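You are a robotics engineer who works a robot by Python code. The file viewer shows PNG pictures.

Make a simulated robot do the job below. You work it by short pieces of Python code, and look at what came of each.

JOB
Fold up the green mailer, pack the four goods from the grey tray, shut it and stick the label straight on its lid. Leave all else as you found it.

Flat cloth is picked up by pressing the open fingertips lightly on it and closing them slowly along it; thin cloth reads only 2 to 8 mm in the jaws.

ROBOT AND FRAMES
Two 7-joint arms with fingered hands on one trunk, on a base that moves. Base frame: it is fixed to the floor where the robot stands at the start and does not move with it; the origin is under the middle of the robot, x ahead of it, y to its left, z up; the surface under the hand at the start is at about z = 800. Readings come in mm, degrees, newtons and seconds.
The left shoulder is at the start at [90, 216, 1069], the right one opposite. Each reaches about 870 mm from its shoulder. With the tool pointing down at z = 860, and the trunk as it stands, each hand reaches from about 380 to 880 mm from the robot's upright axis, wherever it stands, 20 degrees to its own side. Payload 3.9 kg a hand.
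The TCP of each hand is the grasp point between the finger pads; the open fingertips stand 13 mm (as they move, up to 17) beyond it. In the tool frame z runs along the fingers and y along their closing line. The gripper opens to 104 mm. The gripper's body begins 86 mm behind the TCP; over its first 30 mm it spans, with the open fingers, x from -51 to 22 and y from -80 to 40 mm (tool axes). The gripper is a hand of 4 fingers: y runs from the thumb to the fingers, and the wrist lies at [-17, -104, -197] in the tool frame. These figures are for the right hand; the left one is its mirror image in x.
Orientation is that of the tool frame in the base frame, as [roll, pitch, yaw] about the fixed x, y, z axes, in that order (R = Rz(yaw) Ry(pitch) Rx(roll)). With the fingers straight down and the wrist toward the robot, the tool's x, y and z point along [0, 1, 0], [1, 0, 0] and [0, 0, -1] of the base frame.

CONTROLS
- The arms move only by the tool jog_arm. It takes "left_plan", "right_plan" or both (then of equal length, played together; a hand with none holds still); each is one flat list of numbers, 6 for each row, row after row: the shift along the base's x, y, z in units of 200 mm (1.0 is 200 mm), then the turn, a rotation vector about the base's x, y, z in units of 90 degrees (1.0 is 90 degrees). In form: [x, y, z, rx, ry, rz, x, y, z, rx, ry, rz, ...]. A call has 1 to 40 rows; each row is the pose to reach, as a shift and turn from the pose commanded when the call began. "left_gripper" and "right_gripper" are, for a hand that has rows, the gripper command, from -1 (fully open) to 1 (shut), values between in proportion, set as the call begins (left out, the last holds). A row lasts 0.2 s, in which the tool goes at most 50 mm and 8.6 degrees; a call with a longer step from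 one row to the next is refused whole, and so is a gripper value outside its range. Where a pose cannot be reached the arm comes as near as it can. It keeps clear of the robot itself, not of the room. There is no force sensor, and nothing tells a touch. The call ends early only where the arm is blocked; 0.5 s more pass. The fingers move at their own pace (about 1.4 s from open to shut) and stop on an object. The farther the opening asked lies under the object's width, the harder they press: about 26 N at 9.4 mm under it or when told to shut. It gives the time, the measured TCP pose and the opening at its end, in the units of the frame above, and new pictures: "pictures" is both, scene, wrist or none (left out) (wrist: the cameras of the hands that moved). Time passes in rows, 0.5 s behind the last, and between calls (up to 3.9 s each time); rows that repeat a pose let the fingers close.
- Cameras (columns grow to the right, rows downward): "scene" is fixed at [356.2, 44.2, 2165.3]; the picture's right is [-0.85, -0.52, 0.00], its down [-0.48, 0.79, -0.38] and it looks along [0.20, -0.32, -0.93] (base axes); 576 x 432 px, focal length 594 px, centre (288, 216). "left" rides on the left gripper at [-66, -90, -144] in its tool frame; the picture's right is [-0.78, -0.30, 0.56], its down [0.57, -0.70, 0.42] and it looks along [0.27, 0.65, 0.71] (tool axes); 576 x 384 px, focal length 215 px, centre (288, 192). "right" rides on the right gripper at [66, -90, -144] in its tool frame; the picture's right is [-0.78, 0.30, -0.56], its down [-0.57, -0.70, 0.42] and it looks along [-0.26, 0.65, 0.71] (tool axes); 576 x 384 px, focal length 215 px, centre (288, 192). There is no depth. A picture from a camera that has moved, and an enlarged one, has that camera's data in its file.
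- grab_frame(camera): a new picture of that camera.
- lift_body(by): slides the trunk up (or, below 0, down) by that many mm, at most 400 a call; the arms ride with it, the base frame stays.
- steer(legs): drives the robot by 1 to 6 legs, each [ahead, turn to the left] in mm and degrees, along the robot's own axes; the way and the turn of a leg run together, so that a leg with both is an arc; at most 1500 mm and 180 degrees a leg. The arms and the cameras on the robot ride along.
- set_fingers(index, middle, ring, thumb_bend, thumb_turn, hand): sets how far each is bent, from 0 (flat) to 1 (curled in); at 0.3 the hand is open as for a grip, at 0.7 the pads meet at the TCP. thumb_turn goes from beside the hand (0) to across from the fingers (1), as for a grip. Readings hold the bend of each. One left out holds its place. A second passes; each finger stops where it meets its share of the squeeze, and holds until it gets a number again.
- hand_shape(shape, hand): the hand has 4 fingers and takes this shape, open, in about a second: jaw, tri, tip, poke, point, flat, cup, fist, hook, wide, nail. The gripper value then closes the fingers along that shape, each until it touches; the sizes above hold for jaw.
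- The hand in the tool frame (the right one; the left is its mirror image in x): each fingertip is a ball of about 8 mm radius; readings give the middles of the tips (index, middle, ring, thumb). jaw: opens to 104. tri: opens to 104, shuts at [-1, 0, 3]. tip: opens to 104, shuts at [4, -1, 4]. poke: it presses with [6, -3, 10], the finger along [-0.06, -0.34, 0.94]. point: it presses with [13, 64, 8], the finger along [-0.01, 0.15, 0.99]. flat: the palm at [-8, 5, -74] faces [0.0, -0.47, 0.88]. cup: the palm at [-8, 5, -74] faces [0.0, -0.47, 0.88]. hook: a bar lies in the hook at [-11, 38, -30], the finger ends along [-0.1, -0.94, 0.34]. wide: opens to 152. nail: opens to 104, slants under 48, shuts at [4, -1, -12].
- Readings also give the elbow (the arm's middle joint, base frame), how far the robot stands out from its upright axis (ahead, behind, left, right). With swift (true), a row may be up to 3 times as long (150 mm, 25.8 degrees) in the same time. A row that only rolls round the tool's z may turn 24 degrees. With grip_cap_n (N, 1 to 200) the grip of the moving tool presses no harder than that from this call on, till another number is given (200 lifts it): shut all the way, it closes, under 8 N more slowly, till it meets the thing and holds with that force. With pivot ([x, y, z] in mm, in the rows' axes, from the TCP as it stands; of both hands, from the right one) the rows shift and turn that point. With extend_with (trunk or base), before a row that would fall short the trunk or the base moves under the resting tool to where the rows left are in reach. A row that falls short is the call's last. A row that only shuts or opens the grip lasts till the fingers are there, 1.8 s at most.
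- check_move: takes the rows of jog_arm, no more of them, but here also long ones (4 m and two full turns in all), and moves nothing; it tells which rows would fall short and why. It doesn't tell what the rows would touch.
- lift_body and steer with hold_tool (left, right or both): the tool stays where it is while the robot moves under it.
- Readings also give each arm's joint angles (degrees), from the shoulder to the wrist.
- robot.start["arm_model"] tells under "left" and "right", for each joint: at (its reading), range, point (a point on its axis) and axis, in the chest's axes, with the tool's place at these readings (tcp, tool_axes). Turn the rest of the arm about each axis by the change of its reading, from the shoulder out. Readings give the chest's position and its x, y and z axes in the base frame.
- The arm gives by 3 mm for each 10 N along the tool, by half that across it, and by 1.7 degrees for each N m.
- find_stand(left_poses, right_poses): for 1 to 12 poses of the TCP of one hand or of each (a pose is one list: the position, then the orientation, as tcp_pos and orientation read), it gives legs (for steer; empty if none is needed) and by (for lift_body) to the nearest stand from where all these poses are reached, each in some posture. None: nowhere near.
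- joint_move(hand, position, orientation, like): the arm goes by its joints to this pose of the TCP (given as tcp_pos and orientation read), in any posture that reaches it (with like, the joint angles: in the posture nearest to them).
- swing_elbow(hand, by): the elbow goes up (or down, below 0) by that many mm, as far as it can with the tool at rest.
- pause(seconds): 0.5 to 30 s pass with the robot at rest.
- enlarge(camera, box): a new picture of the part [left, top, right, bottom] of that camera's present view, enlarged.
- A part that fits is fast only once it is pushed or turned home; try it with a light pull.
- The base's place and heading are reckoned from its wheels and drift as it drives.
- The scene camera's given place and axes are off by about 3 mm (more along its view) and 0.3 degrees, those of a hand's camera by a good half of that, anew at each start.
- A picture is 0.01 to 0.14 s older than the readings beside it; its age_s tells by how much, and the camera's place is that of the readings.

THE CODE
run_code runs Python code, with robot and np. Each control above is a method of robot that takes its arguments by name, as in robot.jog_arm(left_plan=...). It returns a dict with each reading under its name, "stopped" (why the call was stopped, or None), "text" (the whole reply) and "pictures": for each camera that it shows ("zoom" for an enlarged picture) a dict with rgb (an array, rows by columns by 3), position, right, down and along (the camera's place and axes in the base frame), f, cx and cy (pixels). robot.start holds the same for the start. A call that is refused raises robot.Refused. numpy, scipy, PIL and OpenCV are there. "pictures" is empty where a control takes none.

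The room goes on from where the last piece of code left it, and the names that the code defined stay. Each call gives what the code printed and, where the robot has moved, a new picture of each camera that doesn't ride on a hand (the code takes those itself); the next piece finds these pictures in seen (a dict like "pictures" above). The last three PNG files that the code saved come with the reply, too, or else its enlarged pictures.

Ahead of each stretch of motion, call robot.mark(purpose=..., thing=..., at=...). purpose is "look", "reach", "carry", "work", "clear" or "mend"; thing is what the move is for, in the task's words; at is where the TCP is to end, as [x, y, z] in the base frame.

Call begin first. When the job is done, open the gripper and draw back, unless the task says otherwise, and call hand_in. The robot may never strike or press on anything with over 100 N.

Request:
begin()

```text
The code runs in /workdir/runs/start0.
clock: 0.0
left_tcp_pos: [604.7, 50.1, 1022.6]
left_orientation: [180.0, 0.1, 90.1]
left_grip_width: 103.7
left_shape: jaw
left_bend: [0.3, 0.3, 0.3, 0.3, 0.98]
left_fingertips: [[-12.4, 58.6, 3.2], [11.3, 59.8, 3.8], [34.4, 60.2, -0.1], [-0.1, -60.3, 1.6]]
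left_joint angles: [96.2, 55.7, -64.9, 87.7, -104.8, 83.2, -126.6]
left_elbow: [329.7, 356.4, 1155.0]
right_tcp_pos: [483.1, -405.3, 968.4]
right_orientation: [-179.9, 0.1, 90.0]
right_grip_width: 103.5
right_shape: jaw
right_bend: [0.3, 0.3, 0.3, 0.3, 0.98]
right_fingertips: [[12.5, 59.5, 2.8], [-11.0, 59.7, 4.1], [-35.6, 58.2, -0.1], [-0.3, -59.5, 0.8]]
right_joint angles: [-11.3, 81.8, 32.0, 127.4, 77.7, -79.6, 30.3]
right_elbow: [68.4, -512.0, 1020.5]
trunk travel left (down, up): [-500.0, 440.0]
robot x, y, heading: [-1.0, -2.0, -0.1]
stands out: [682.0, 237.0, 426.0, 581.0]
chest position: [0.2, -0.9, 1046.5]
chest axes: [[1.0, 0.0, -0.0002], [0.0, 1.0, 0.0001], [0.0002, -0.0001, 1.0]]
at 0 s; pictures: scene
```

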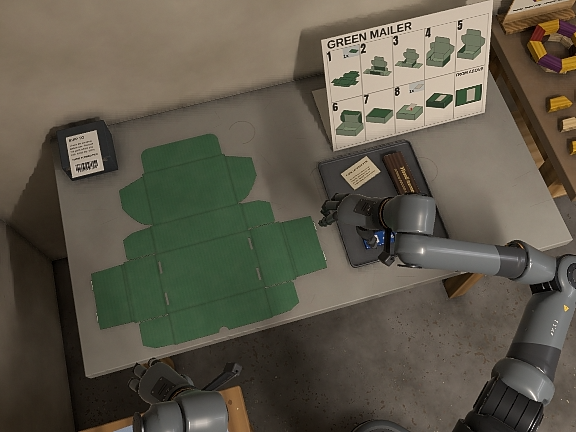

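```python
from PIL import Image
print(robot.start.keys())
p=robot.start['pictures']['scene']
print({k:v for k,v in p.items() if k!='rgb'})
print(robot.start['arm_model'])
def save(p,name,scale=1):
    im=Image.fromarray(p['rgb'])
    if scale!=1: im=im.resize((int(im.width*scale),int(im.height*scale)),Image.LANCZOS)
    im.save(name)
r=robot.enlarge(camera='scene',box=[312,0,504,150])
print(r['text']); z=r['pictures']['zoom']; print({k:v for k,v in z.items() if k!='rgb'}, z['rgb'].shape)
save(z,'a.png')
r=robot.enlarge(camera='scene',box=[70,120,350,360]); zb=r['pictures']['zoom'];save(zb,'b.png')
r=robot.enlarge(camera='scene',box=[305,130,455,280]); zc=r['pictures']['zoom'];save(zc,'c.png')
```

```text
dict_keys(['stopped', 'text', 'clock', 'left_tcp_pos', 'left_orientation', 'left_grip_width', 'left_shape', 'left_bend', 'left_fingertips', 'left_joint angles', 'left_elbow', 'right_tcp_pos', 'right_orientation', 'right_grip_width', 'right_shape', 'right_bend', 'right_fingertips', 'right_joint angles', 'right_elbow', 'trunk travel left (down, up)', 'robot x, y, heading', 'stands out', 'chest position', 'chest axes', 'pictures', 'arm_model'])
{'position': array([ 356.2,   44.2, 2165.3]), 'right': array([-0.8529, -0.5221,  0.    ]), 'down': array([-0.4836,  0.7899, -0.3772]), 'along': array([ 0.1969, -0.3217, -0.9262]), 'f': 593.5, 'cx': 288.0, 'cy': 216.0, 'age_s': 0.049}
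{'left': {'at': [96.17, 55.66, -64.92, 87.7, -104.77, 83.15, -126.65], 'range': [[-66.0, 170.0], [-23.0, 147.0], [-147.0, 147.0], [2.0, 144.0], [-164.0, 164.0], [-115.0, 115.0], [-172.0, 172.0]], 'point': [[69.8, 153.6, 0.1], [90.3, 216.4, 21.8], [157.8, 265.8, 44.7], [330.7, 356.7, 105.7], [412.7, 287.7, 141.8], [499.7, 66.4, 172.7], [532.8, 66.4, 128.8]], 'axis': [[0.0, -0.9554, -0.2954], [-0.1077, -0.2937, 0.9498], [-0.7784, -0.5694, -0.2643], [0.3597, -0.0594, -0.9312], [-0.5453, 0.7964, -0.2615], [0.6404, 0.5971, 0.483], [-0.602, -0.0003, 0.7985]], 'slides': [False, False, False, False, False, False, False], 'tcp': [604.1, 49.7, -23.8], 'tool_axes': [[-0.0004, 1.0, 0.0001], [1.0, 0.0004, 0.0002], [0.0002, 0.0001, -1.0]]}, 'right': {'at': [-11.26, 81.77, 32.02, 127.36, 77.67, -79.61, 30.35], 'range': [[-66.0, 170.0], [-23.0, 147.0], [-147.0, 147.0], [2.0, 144.0], [-164.0, 164.0], [-115.0, 115.0], [-172.0, 172.0]], 'point': [[69.8, -153.4, 0.1], [65.8, -222.8, 0.5], [58.6, -308.5, -11.2], [69.1, -512.1, -28.0], [169.6, -483.5, 15.3], [376.7, -421.2, 119.0], [409.8, -421.2, 75.1]], 'axis': [[0.0, -0.9553, 0.2956], [-0.9808, 0.0577, 0.1864], [-0.0838, -0.9873, -0.1352], [-0.3707, -0.0951, 0.9239], [0.786, 0.4978, 0.3666], [0.4042, -0.8625, 0.3046], [0.6019, 0.0, -0.7986]], 'slides': [False, False, False, False, False, False, False], 'tcp': [481.1, -404.4, -77.5], 'tool_axes': [[-0.0008, 1.0, -0.0005], [1.0, 0.0008, 0.0001], [0.0001, -0.0005, -1.0]]}}
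2.88 times; it has an f, cx and cy of its own
{'position': array([ 356.2,   44.2, 2165.3]), 'right': array([-0.8529, -0.5221,  0.    ]), 'down': array([-0.4836,  0.7899, -0.3772]), 'along': array([ 0.1969, -0.3217, -0.9262]), 'f': 1709.2, 'cx': -57.6, 'cy': 622.1, 'age_s': 0.049} (432, 576, 3)
at 0 s; pictures: a.png, b.png, c.png
```

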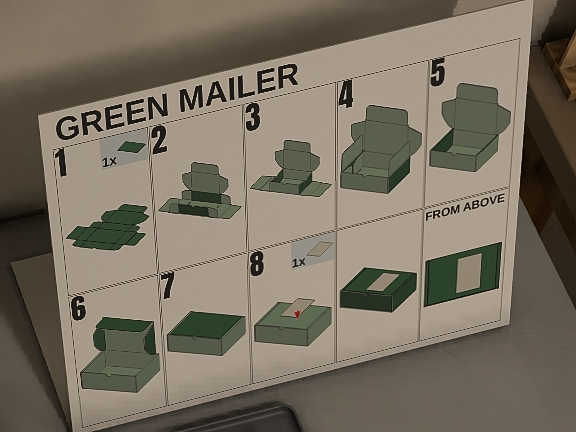

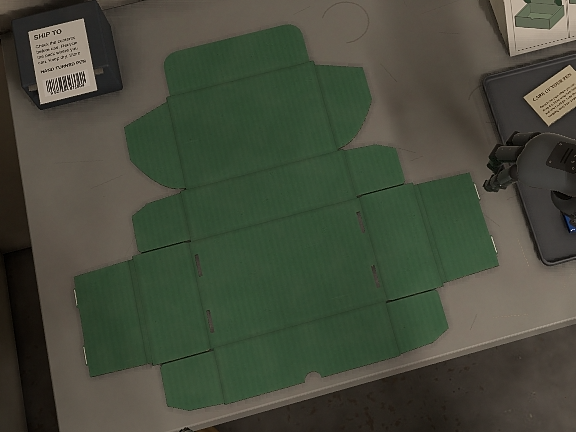

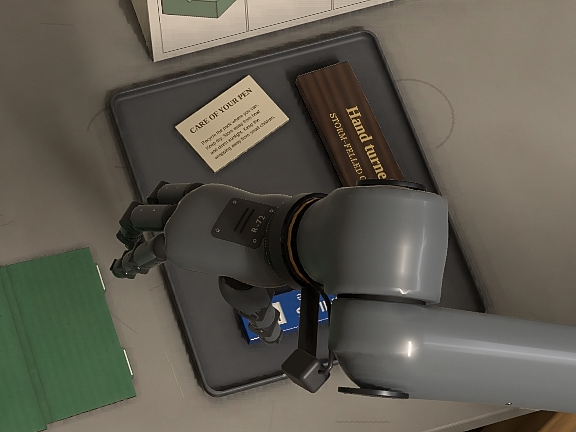

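```python
import cv2
def ray(p,u,v):
    d=np.array(p['along'])+np.array(p['right'])*(u-p['cx'])/p['f']+np.array(p['down'])*(v-p['cy'])/p['f']
    return np.array(p['position'],float),d
def px2w(p,u,v,z):
    o,d=ray(p,u,v); return o+d*(z-o[2])/d[2]
def w2px(p,P):
    P=np.asarray(P,float)-np.array(p['position'])
    zc=P@np.array(p['along'])
    return np.stack([p['cx']+p['f']*(P@np.array(p['right']))/zc,p['cy']+p['f']*(P@np.array(p['down']))/zc],-1)
def zoom(box,cam='scene'):
    return robot.enlarge(camera=cam,box=[int(b) for b in box])['pictures']['zoom']
save(zoom([322,25,418,97]),'a.png',2)
save(zoom([400,5,496,77]),'b.png',2)
save(zoom([325,75,421,147]),'c.png',2)
for u,v in [(85,377),(565,243),(52,150),(92,275),(327,268),(143,150),(215,135)]:
    print((u,v),px2w(p,u,v,800).round())
```

```text
(85, 377) [831. 139. 800.]
(565, 243) [  33. -722.  800.]
(52, 150) [1267. -268.  800.]
(92, 275) [966. -56. 800.]
(327, 268) [ 496. -364.  800.]
(143, 150) [1065. -391.  800.]
(215, 135) [ 930. -526.  800.]
at 0 s; pictures: a.png, b.png, c.png
```

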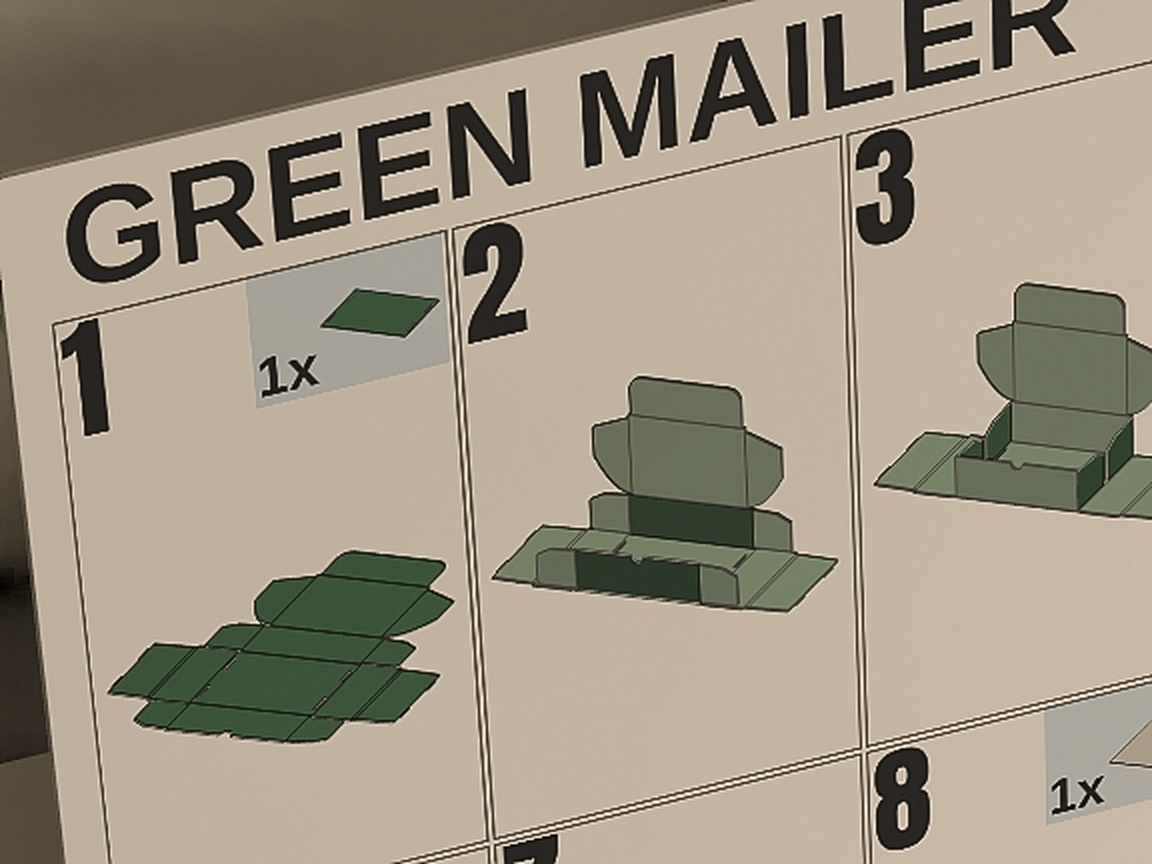

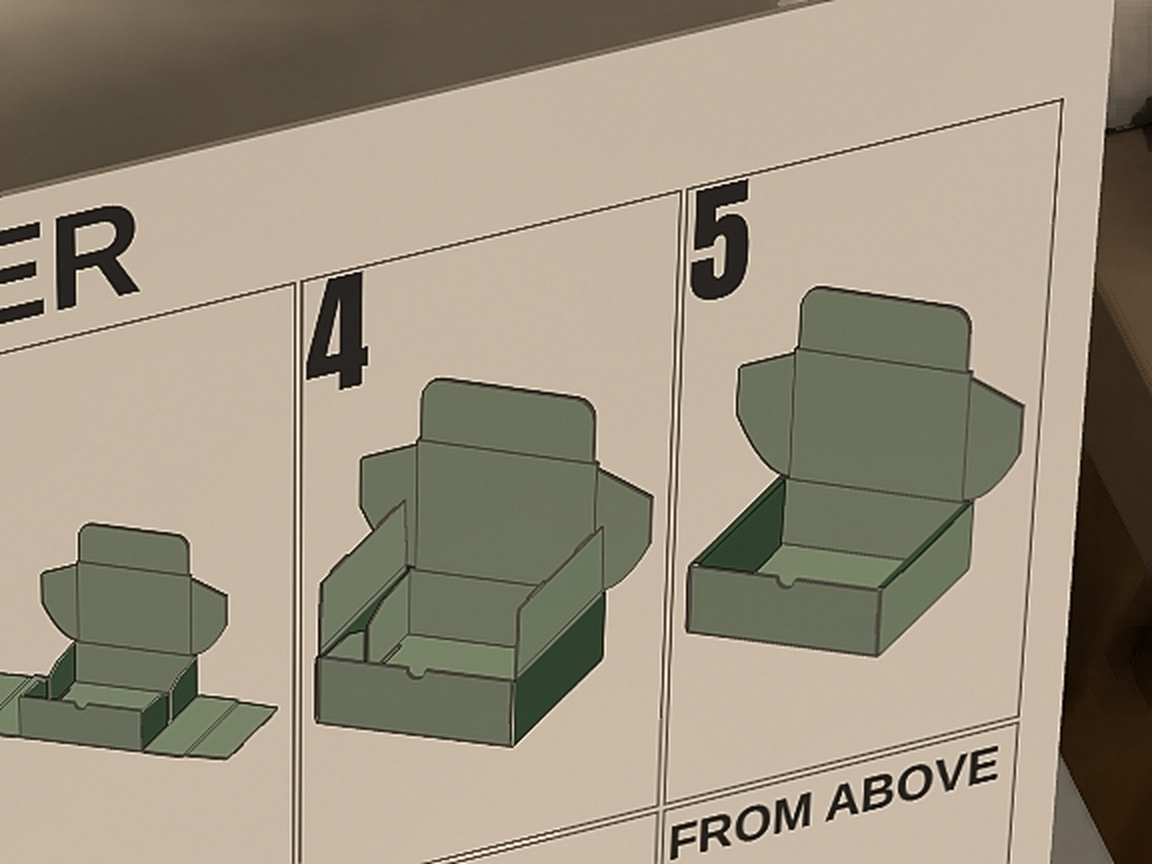

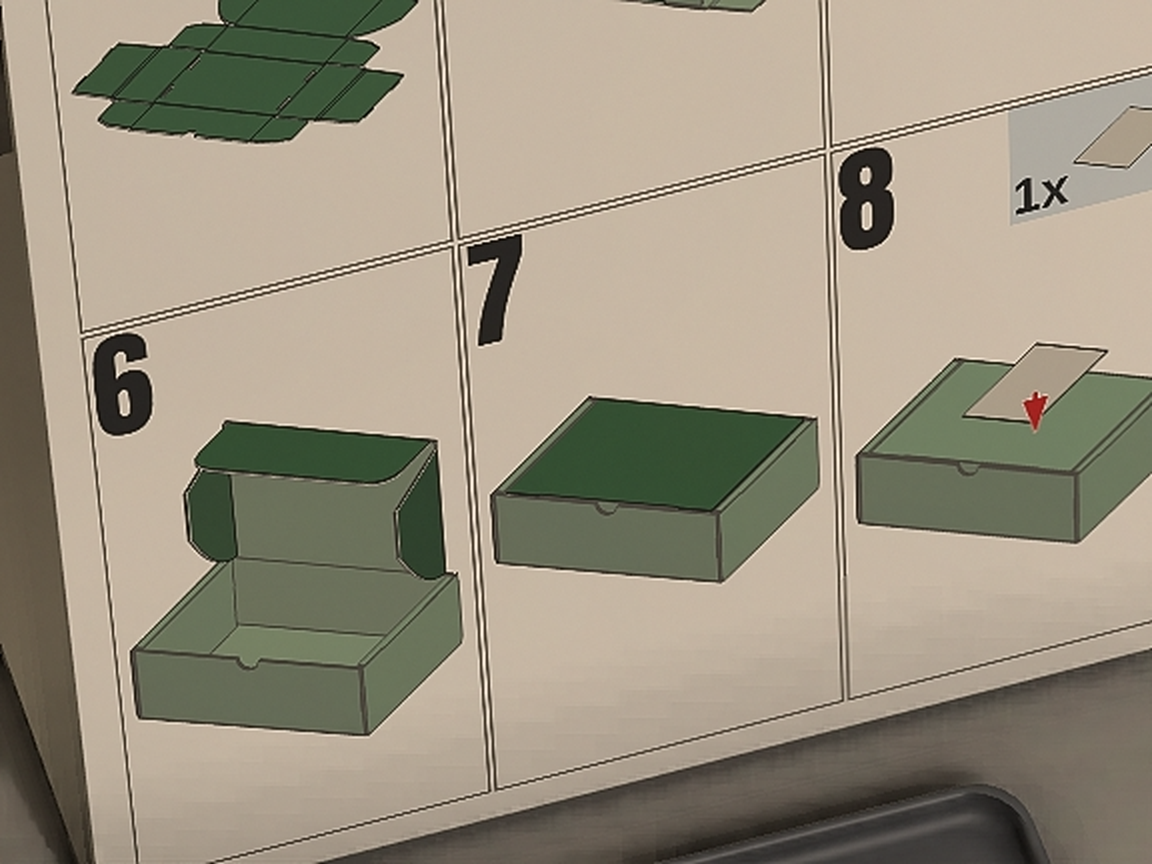

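```python
save(zoom([392,60,488,132]),'a.png',2)
save(zoom([42,112,138,184]),'b.png',2)
save(zoom([0,216,288,432]),'c.png',2)
```

```text
at 0 s; pictures: a.png, b.png, c.png
```

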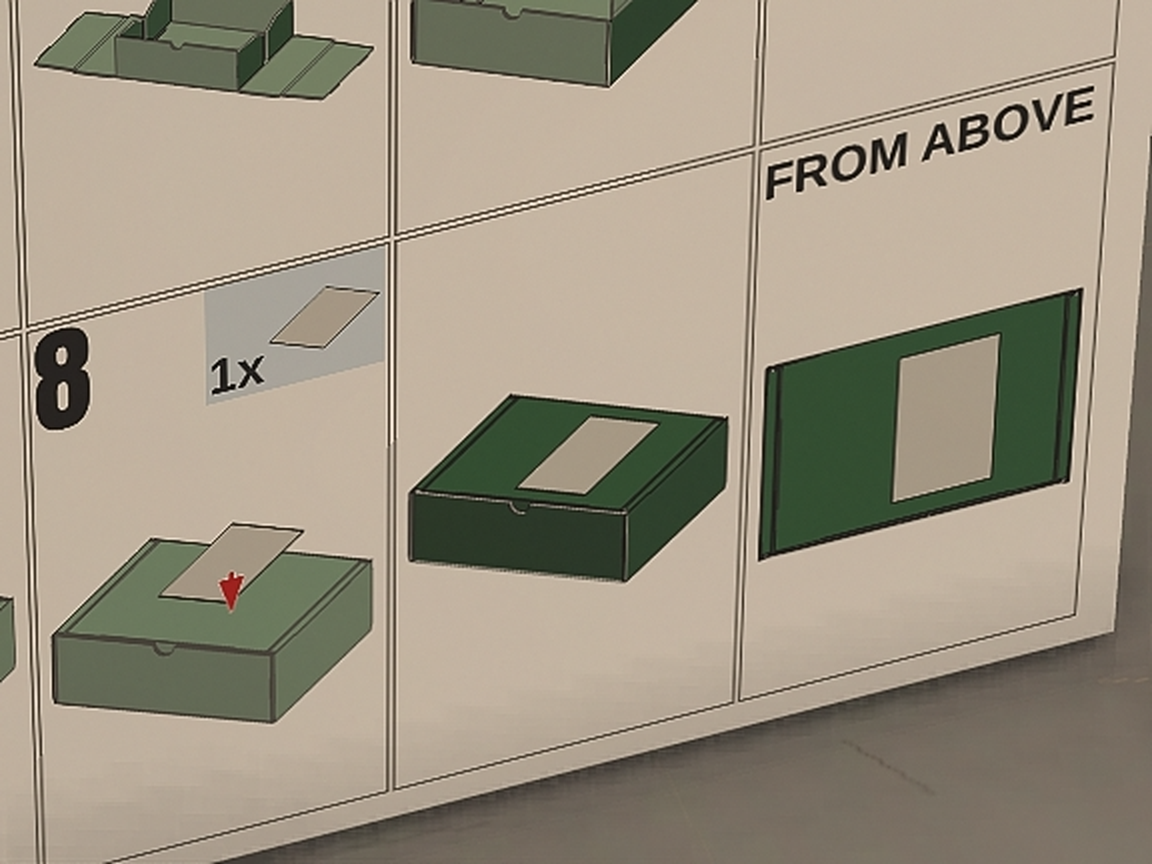

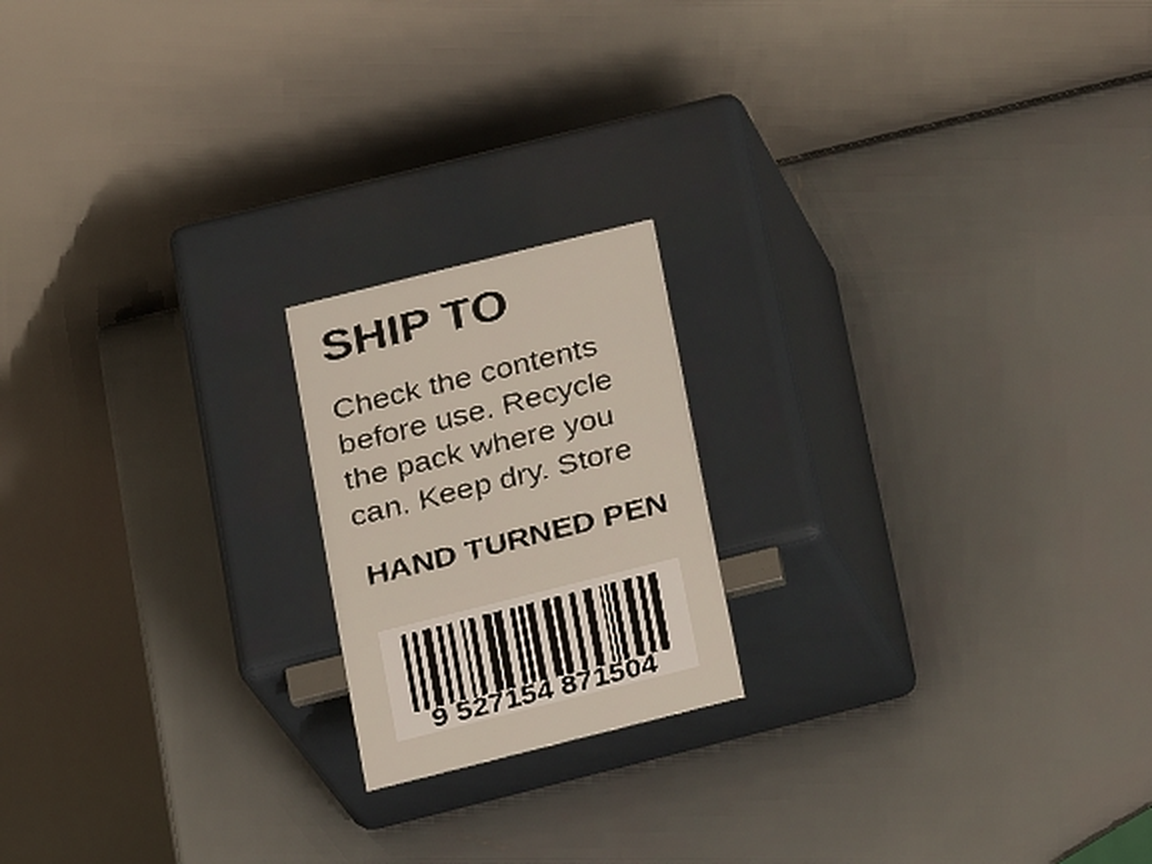

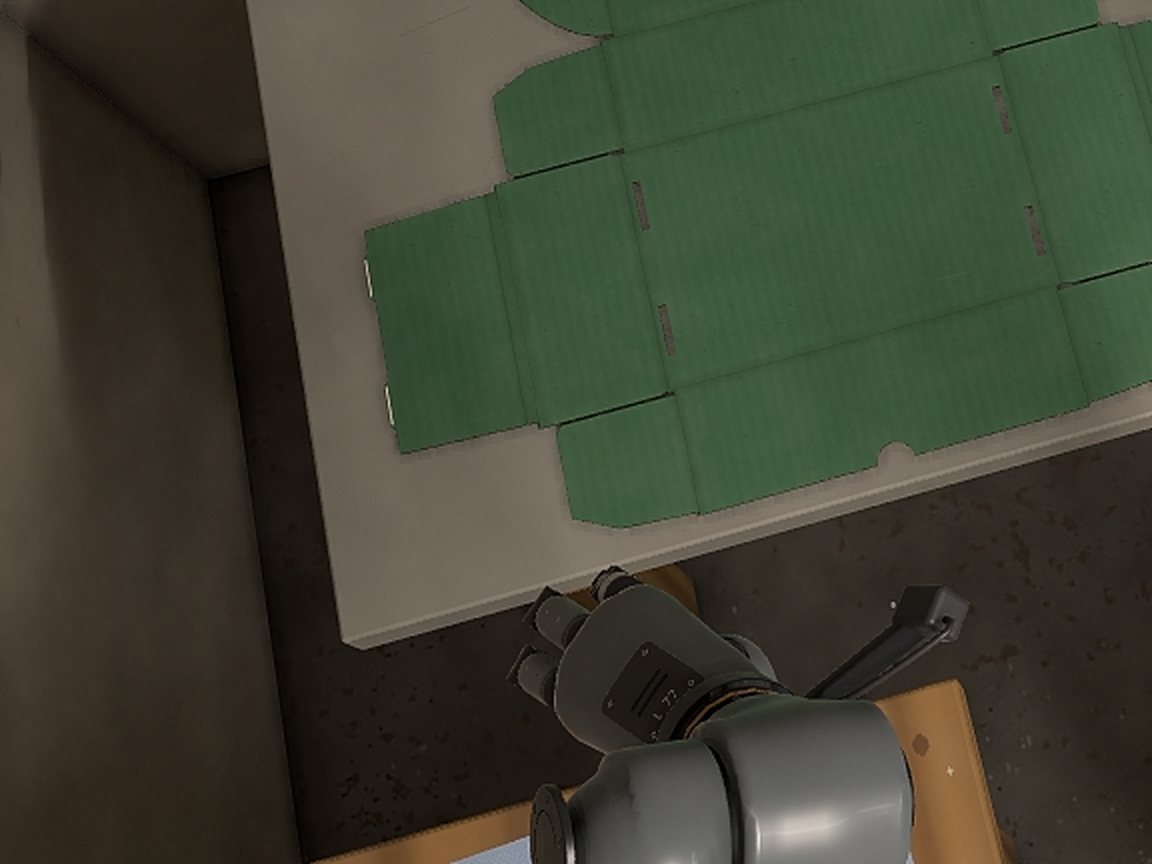

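```python
L0=robot.grab_frame(camera='left')['pictures']['left']; R0=robot.grab_frame(camera='right')['pictures']['right']
save(L0,'a.png',2); save(R0,'b.png',2)
save(zoom([96,240,576,432]),'c.png',2)
for q in (L0,R0): print({k:v for k,v in q.items() if k!='rgb'})
```

```text
{'position': array([ 515.3,  -15.7, 1165.9]), 'right': array([-0.2968, -0.7749, -0.5582]), 'down': array([-0.7015,  0.5735, -0.4232]), 'along': array([ 0.648 ,  0.266 , -0.7137]), 'f': 215.0, 'cx': 288.0, 'cy': 192.0, 'age_s': 0.042}
{'position': array([ 392.4, -339. , 1113.9]), 'right': array([ 0.296 , -0.7762,  0.5566]), 'down': array([-0.7016, -0.5721, -0.4247]), 'along': array([ 0.6482, -0.2648, -0.7139]), 'f': 215.0, 'cx': 288.0, 'cy': 192.0, 'age_s': 0.032}
at 0 s; pictures: a.png, b.png, c.png
```

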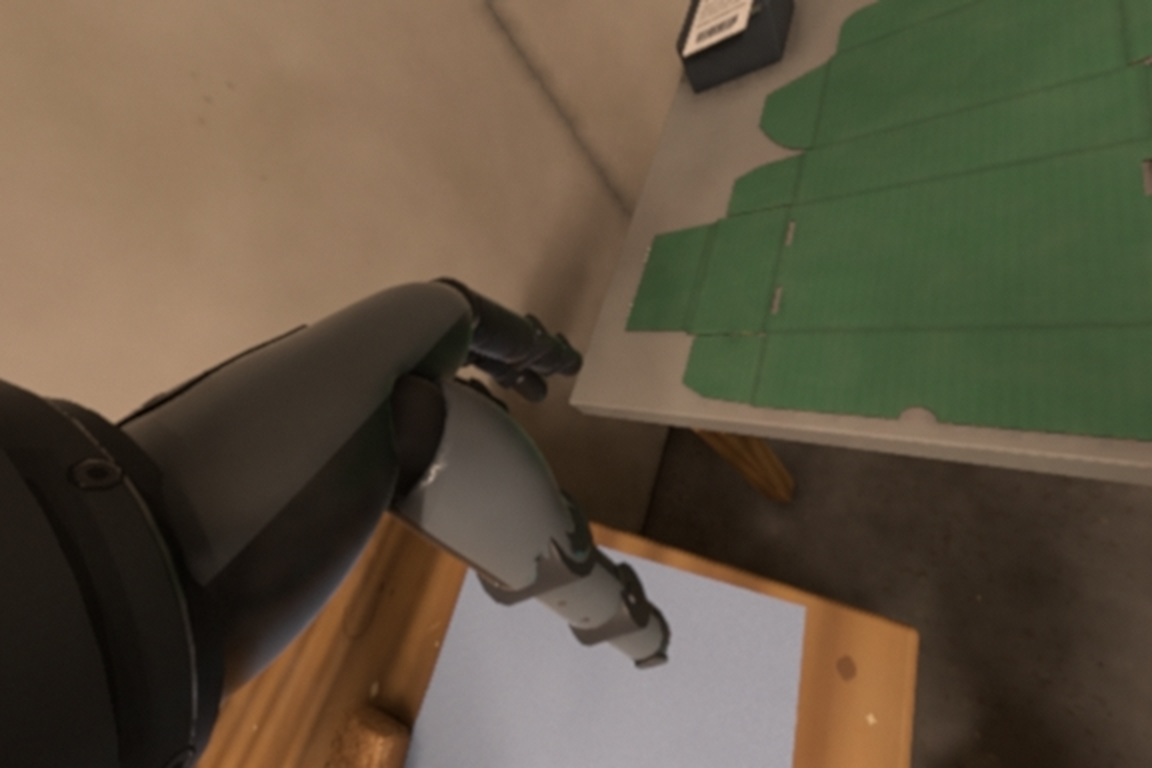

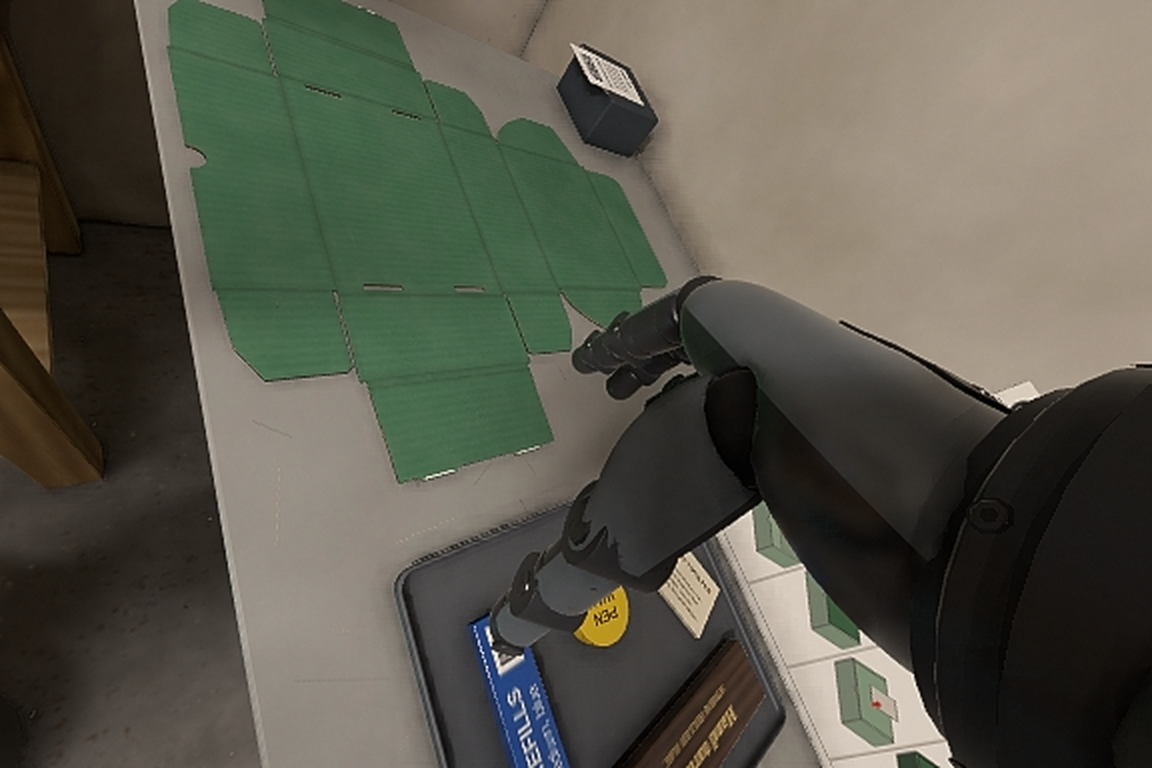

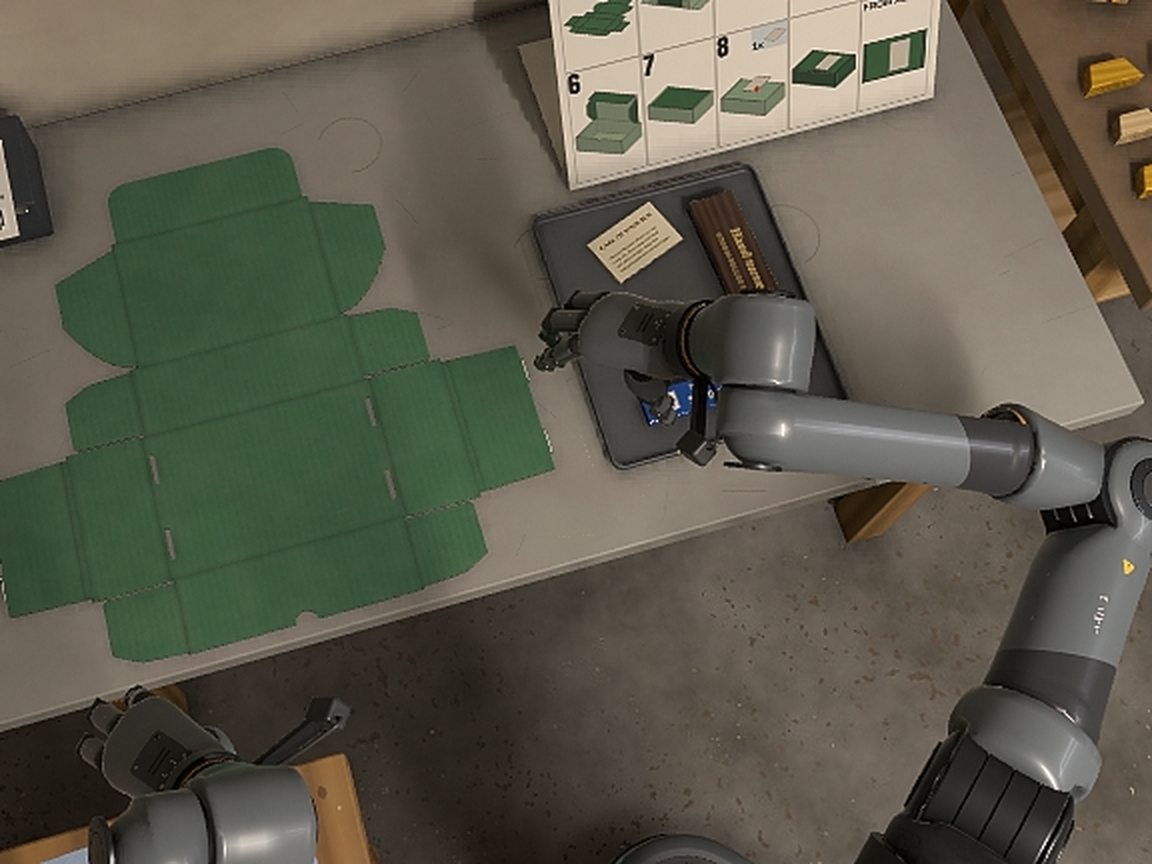

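```python
def mosaic(box=(0,0,576,432),k=4,cam='scene'):
    w,h=576//k,432//k
    x0,y0,x1,y1=box
    nx=int(np.ceil((x1-x0)/w)); ny=int(np.ceil((y1-y0)/h))
    x0=min(x0,576-nx*w); y0=min(y0,432-ny*h)
    img=np.zeros((ny*432,nx*576,3),np.uint8)
    for j in range(ny):
        for i in range(nx):
            z=zoom([x0+i*w,y0+j*h,x0+(i+1)*w,y0+(j+1)*h],cam)
            img[j*432:(j+1)*432,i*576:(i+1)*576]=z['rgb']
            if i==0 and j==0: q=dict(z)
    q['rgb']=img
    return q
M0=mosaic()
print({k:v for k,v in M0.items() if k!='rgb'},M0['rgb'].shape)
def tri(obs):
    A=np.zeros((3,3));b=np.zeros(3)
    for q,u,v in obs:
        o,d=ray(q,u,v); d=d/np.linalg.norm(d); Pm=np.eye(3)-np.outer(d,d); A+=Pm; b+=Pm@o
    X=np.linalg.solve(A,b)
    return X,[np.round(w2px(q,X)-[u,v],1) for q,u,v in obs]
Image.fromarray(M0['rgb'][480:1440,320:1360]).save('a.png')
rz=zoom([60,0,348,250],'right'); save(rz,'b.png',2); print({k:v for k,v in rz.items() if k!='rgb'},rz['rgb'].shape)
lz=zoom([288,0,576,230],'left'); save(lz,'c.png',2); print({k:v for k,v in lz.items() if k!='rgb'},lz['rgb'].shape)
```

```text
{'position': array([ 356.2,   44.2, 2165.3]), 'right': array([-0.8529, -0.5221,  0.    ]), 'down': array([-0.4836,  0.7899, -0.3772]), 'along': array([ 0.1969, -0.3217, -0.9262]), 'f': 2373.8, 'cx': 1152.0, 'cy': 864.0, 'age_s': 0.049} (1728, 2304, 3)
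{'position': array([ 392.4, -339. , 1113.9]), 'right': array([ 0.296 , -0.7762,  0.5566]), 'down': array([-0.7016, -0.5721, -0.4247]), 'along': array([ 0.6482, -0.2648, -0.7139]), 'f': 330.3, 'cx': 417.0, 'cy': 294.9, 'age_s': 0.032} (384, 576, 3)
{'position': array([ 515.3,  -15.7, 1165.9]), 'right': array([-0.2968, -0.7749, -0.5582]), 'down': array([-0.7015,  0.5735, -0.4232]), 'along': array([ 0.648 ,  0.266 , -0.7137]), 'f': 359.0, 'cx': 95.2, 'cy': 320.6, 'age_s': 0.042} (384, 576, 3)
at 0 s; pictures: a.png, b.png, c.png
```

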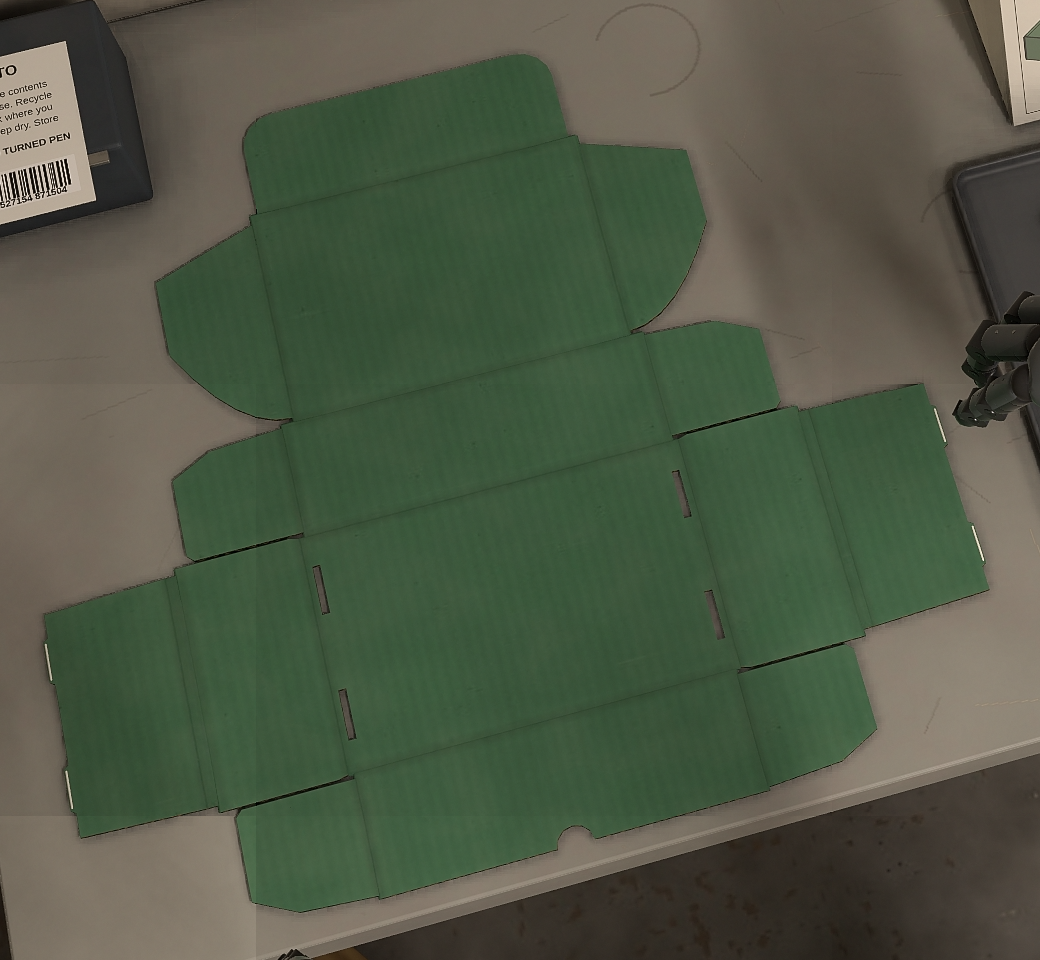

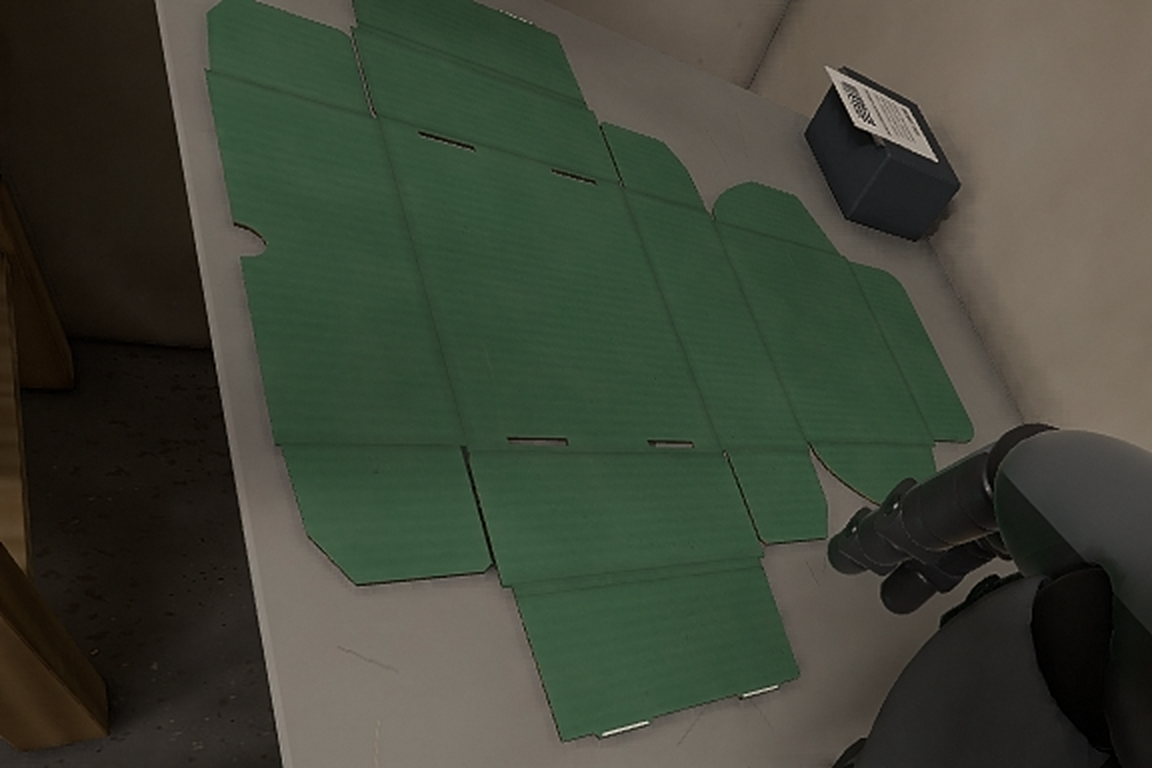

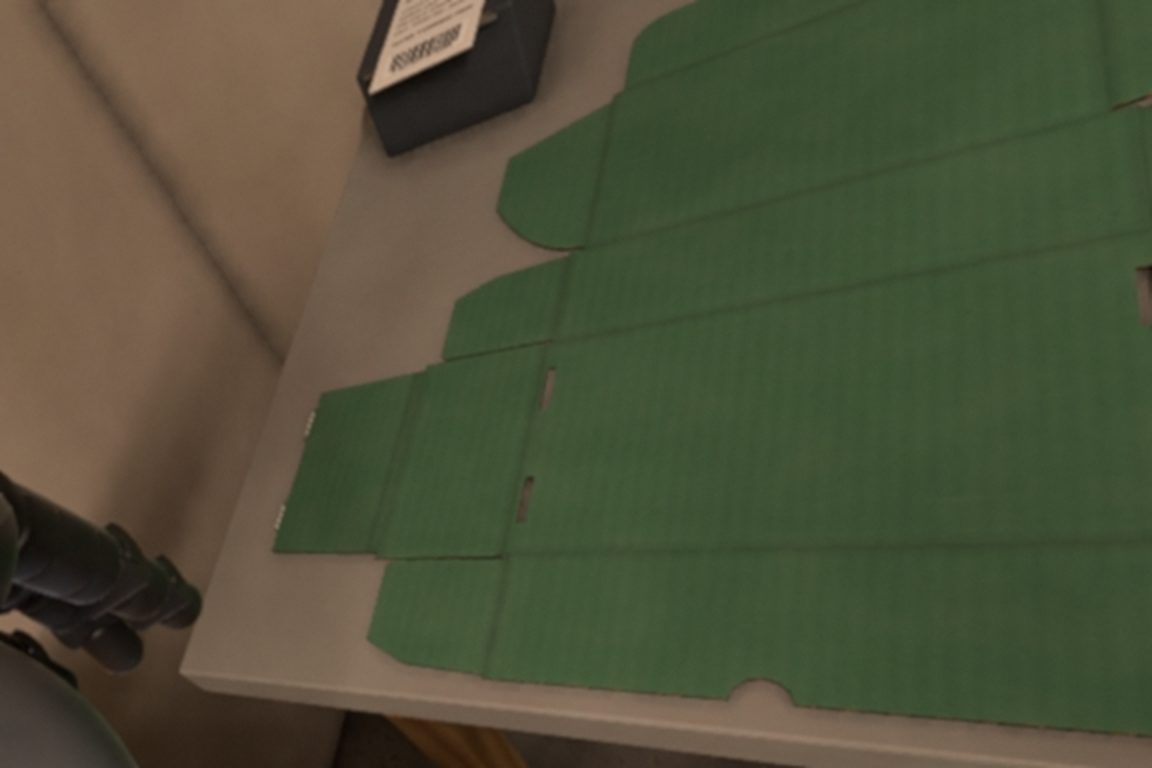

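```python
def S(u,v): return (M0,u+320,v+480)
def Rr(u,v): return (rz,u/2,v/2)
def Ll(u,v): return (lz,u/2,v/2)
pts={
'slotLF':[S(347.5,714),Rr(447,141),Ll(525,500)],
'slotLB':[S(321,589.5),Rr(574,176),Ll(549,388)],
'slotRF':[S(714.5,614.5),Rr(538,441)],
'slotRB':[S(681.5,494),Rr(671,443.5)],
'RinnerF':[S(989,590),Rr(562,741)],
'RinnerB':[S(922,383),Rr(800,678)],
'LinnerF':[S(81,837),Ll(274,552)],
'LinnerB':[S(44,614),Ll(322,393),Rr(558,36)],
'notchR':[S(596,838),Rr(241,258),Ll(795,706)],
'notchL':[S(558,850),Rr(233,224),Ll(728,700)],
}
for k,o in pts.items():
    X,e=tri(o); print(k,X.round(1),e)
```

```text
slotLF [ 778.9 -101.7  805.9] [array([-1.4, -0. ]), array([-2. ,  0.6]), array([ 0.6, -2. ])]
slotLB [ 836.3 -155.2  806.6] [array([-0.5,  0.3]), array([-1.4,  0.8]), array([-0., -2.])]
slotRF [ 626.9 -264.6  811.1] [array([-0.1, -1.1]), array([-0.7, -0. ])]
slotRB [ 684.2 -317.5  811.3] [array([ 0.1, -0.2]), array([-0.1, -0. ])]
RinnerF [ 494.9 -359.9  820.6] [array([-0.2, -1.3]), array([-1. ,  0.2])]
RinnerB [ 597.1 -454.5  810.9] [array([-0.9,  1.8]), array([1. , 0.4])]
LinnerF [868.2  36.6 800.3] [array([-0.1,  0.6]), array([ 0.1, -0.2])]
LinnerB [968.8 -57.4 805.2] [array([-0.7, -0.6]), array([-0. , -1.8]), array([-1.8,  0.6])]
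notchR [ 615.5 -116.7  805.5] [array([-2.9, -0.2]), array([-3.8,  1. ]), array([ 1.4, -2.8])]
notchL [ 630.5 -100.2  804.4] [array([-2.5, -1. ]), array([-3.4,  0.7]), array([ 1. , -1.9])]
at 0 s; pictures: none, as the robot has not moved
```

```python
Zb=803
c=[px2w(M0,*S(*a)[1:],Zb) for a in [(347.5,714),(321,589.5),(714.5,614.5),(681.5,494)]]
O=np.mean(c,0); ux=((c[2]+c[3])-(c[0]+c[1])); ux/=np.linalg.norm(ux); vy=((c[1]+c[3])-(c[0]+c[2])); vy/=np.linalg.norm(vy)
print(O,ux,vy,np.degrees(np.arctan2(vy[1],vy[0])),np.degrees(np.arctan2(ux[1],ux[0])))
ang=np.arctan2(ux[1],ux[0]); U=np.array([np.cos(ang),np.sin(ang),0]); V=np.array([-np.sin(ang),np.cos(ang),0]); Zv=np.array([0,0,1.])
O=np.array([O[0],O[1],800.])
RB=np.stack([U,V,Zv],1)
def b2w(P): return O+np.asarray(P,float)@RB.T
def w2b(P): return (np.asarray(P,float)-O)@RB
from PIL import ImageDraw
def topview(q,h,rng,s=2,name=None,grid=50):
    u0,u1,v0,v1=rng
    uu,vv=np.meshgrid(np.arange(u0,u1,1/s),np.arange(v1,v0,-1/s))
    P=b2w(np.stack([uu,vv,np.full_like(uu,h)],-1))
    px=w2px(q,P).astype(np.float32)
    img=cv2.remap(q['rgb'],px[...,0]-.5,px[...,1]-.5,cv2.INTER_CUBIC)
    img=np.clip(img.astype(float)*1.35,0,255).astype(np.uint8)
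    im=Image.fromarray(img); d=ImageDraw.Draw(im,'RGBA')
    if grid:
        for u in range(int(np.ceil(u0/grid))*grid,u1,grid):
            d.line([((u-u0)*s,0),((u-u0)*s,im.height)],fill=(255,255,0,60)); d.text(((u-u0)*s+2,2),str(u),fill=(255,255,0,255))
        for v in range(int(np.ceil(v0/grid))*grid,v1,grid):
            d.line([(0,(v1-v)*s),(im.width,(v1-v)*s)],fill=(255,255,0,60)); d.text((2,(v1-v)*s+2),str(v),fill=(255,255,0,255))
    if name: im.save(name)
    return im
topview(M0,3,(-300,300,-180,400),2,'a.png')
topview(M0,0,(-450,950,-560,560),1,'b.png',100)
print(w2b([0,0,0]),w2b([604.7,50.1,1022.6]),w2b([483.1,-405.3,968.4]))
```

```text
[ 732.64845604 -210.9772574   803.        ] [-6.78576327e-01 -7.34529896e-01  5.10710175e-16] [ 7.35136943e-01 -6.77918634e-01 -1.43650932e-15] -42.68121109209831 -132.73249216766274
[ 342.18879569 -681.3163666  -800.        ] [-104.94625728 -271.14281259  222.6       ] [312.07353869 -51.43798842 168.4       ]
at 0 s; pictures: a.png, b.png
```

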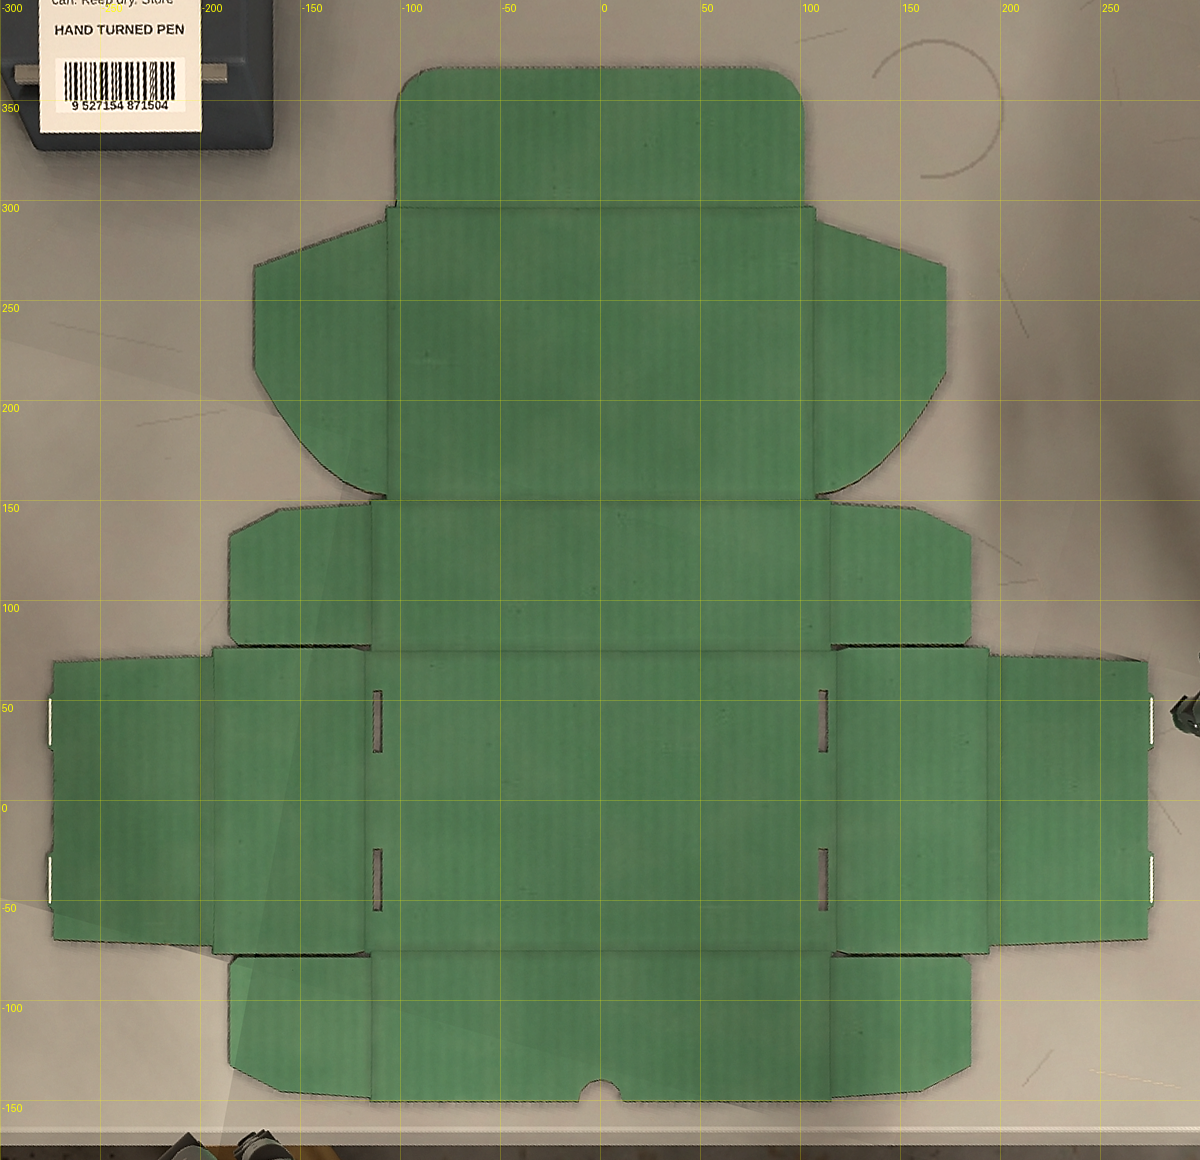

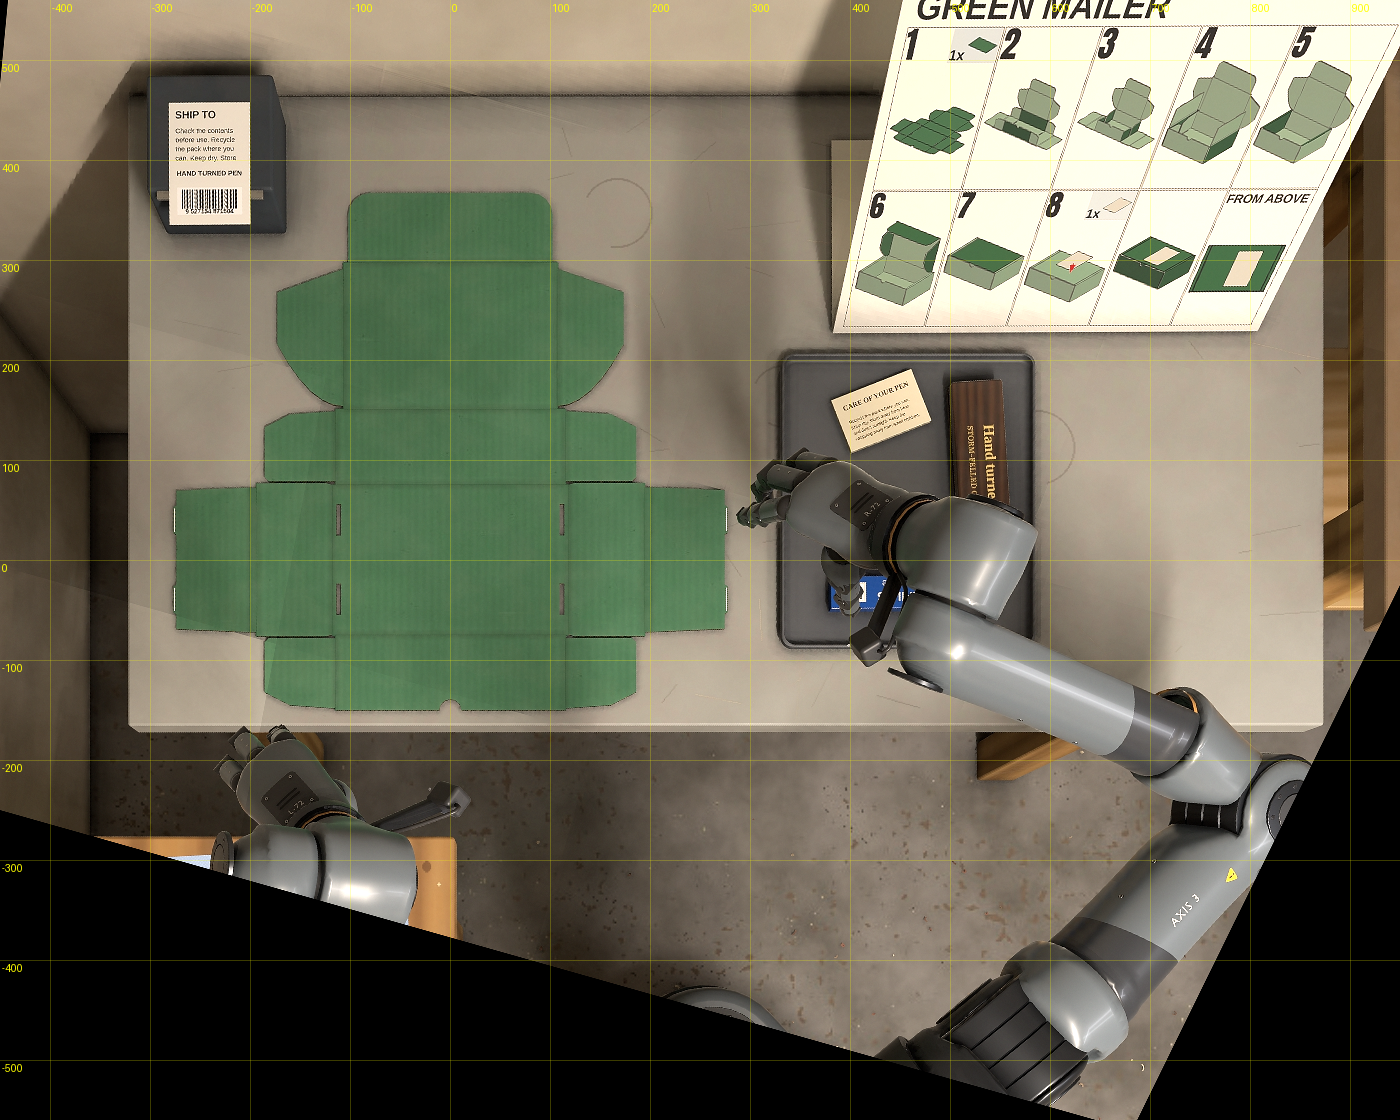

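```python
save(zoom([270,135,366,199],'right'),'a.png',2)
save(zoom([228,275,324,339],'right'),'b.png',2)
save(zoom([118,345,190,399]),'c.png',2)
X,e=tri([(M0,4*(0+960/4),4*(216+680/4)),(L0,917/2,631/2)]); print(X,w2b(X),e)
X,e=tri([(M0,4*(0+342/4),4*(216+640/4)),(lz,181/2,672/2)]); print(X,w2b(X),e)
```

```text
[516.91385154 -21.275446   863.9490559 ] [   7.05074385 -287.19067506   63.9490559 ] [array([-2.1,  2. ]), array([ 1.8, -0.1])]
[831.73304343 136.90519209 797.49863759] [-322.7665148  -163.2842033    -2.50136241] [array([0.1, 0.8]), array([ 0.1, -0.3])]
at 0 s; pictures: a.png, b.png, c.png
```

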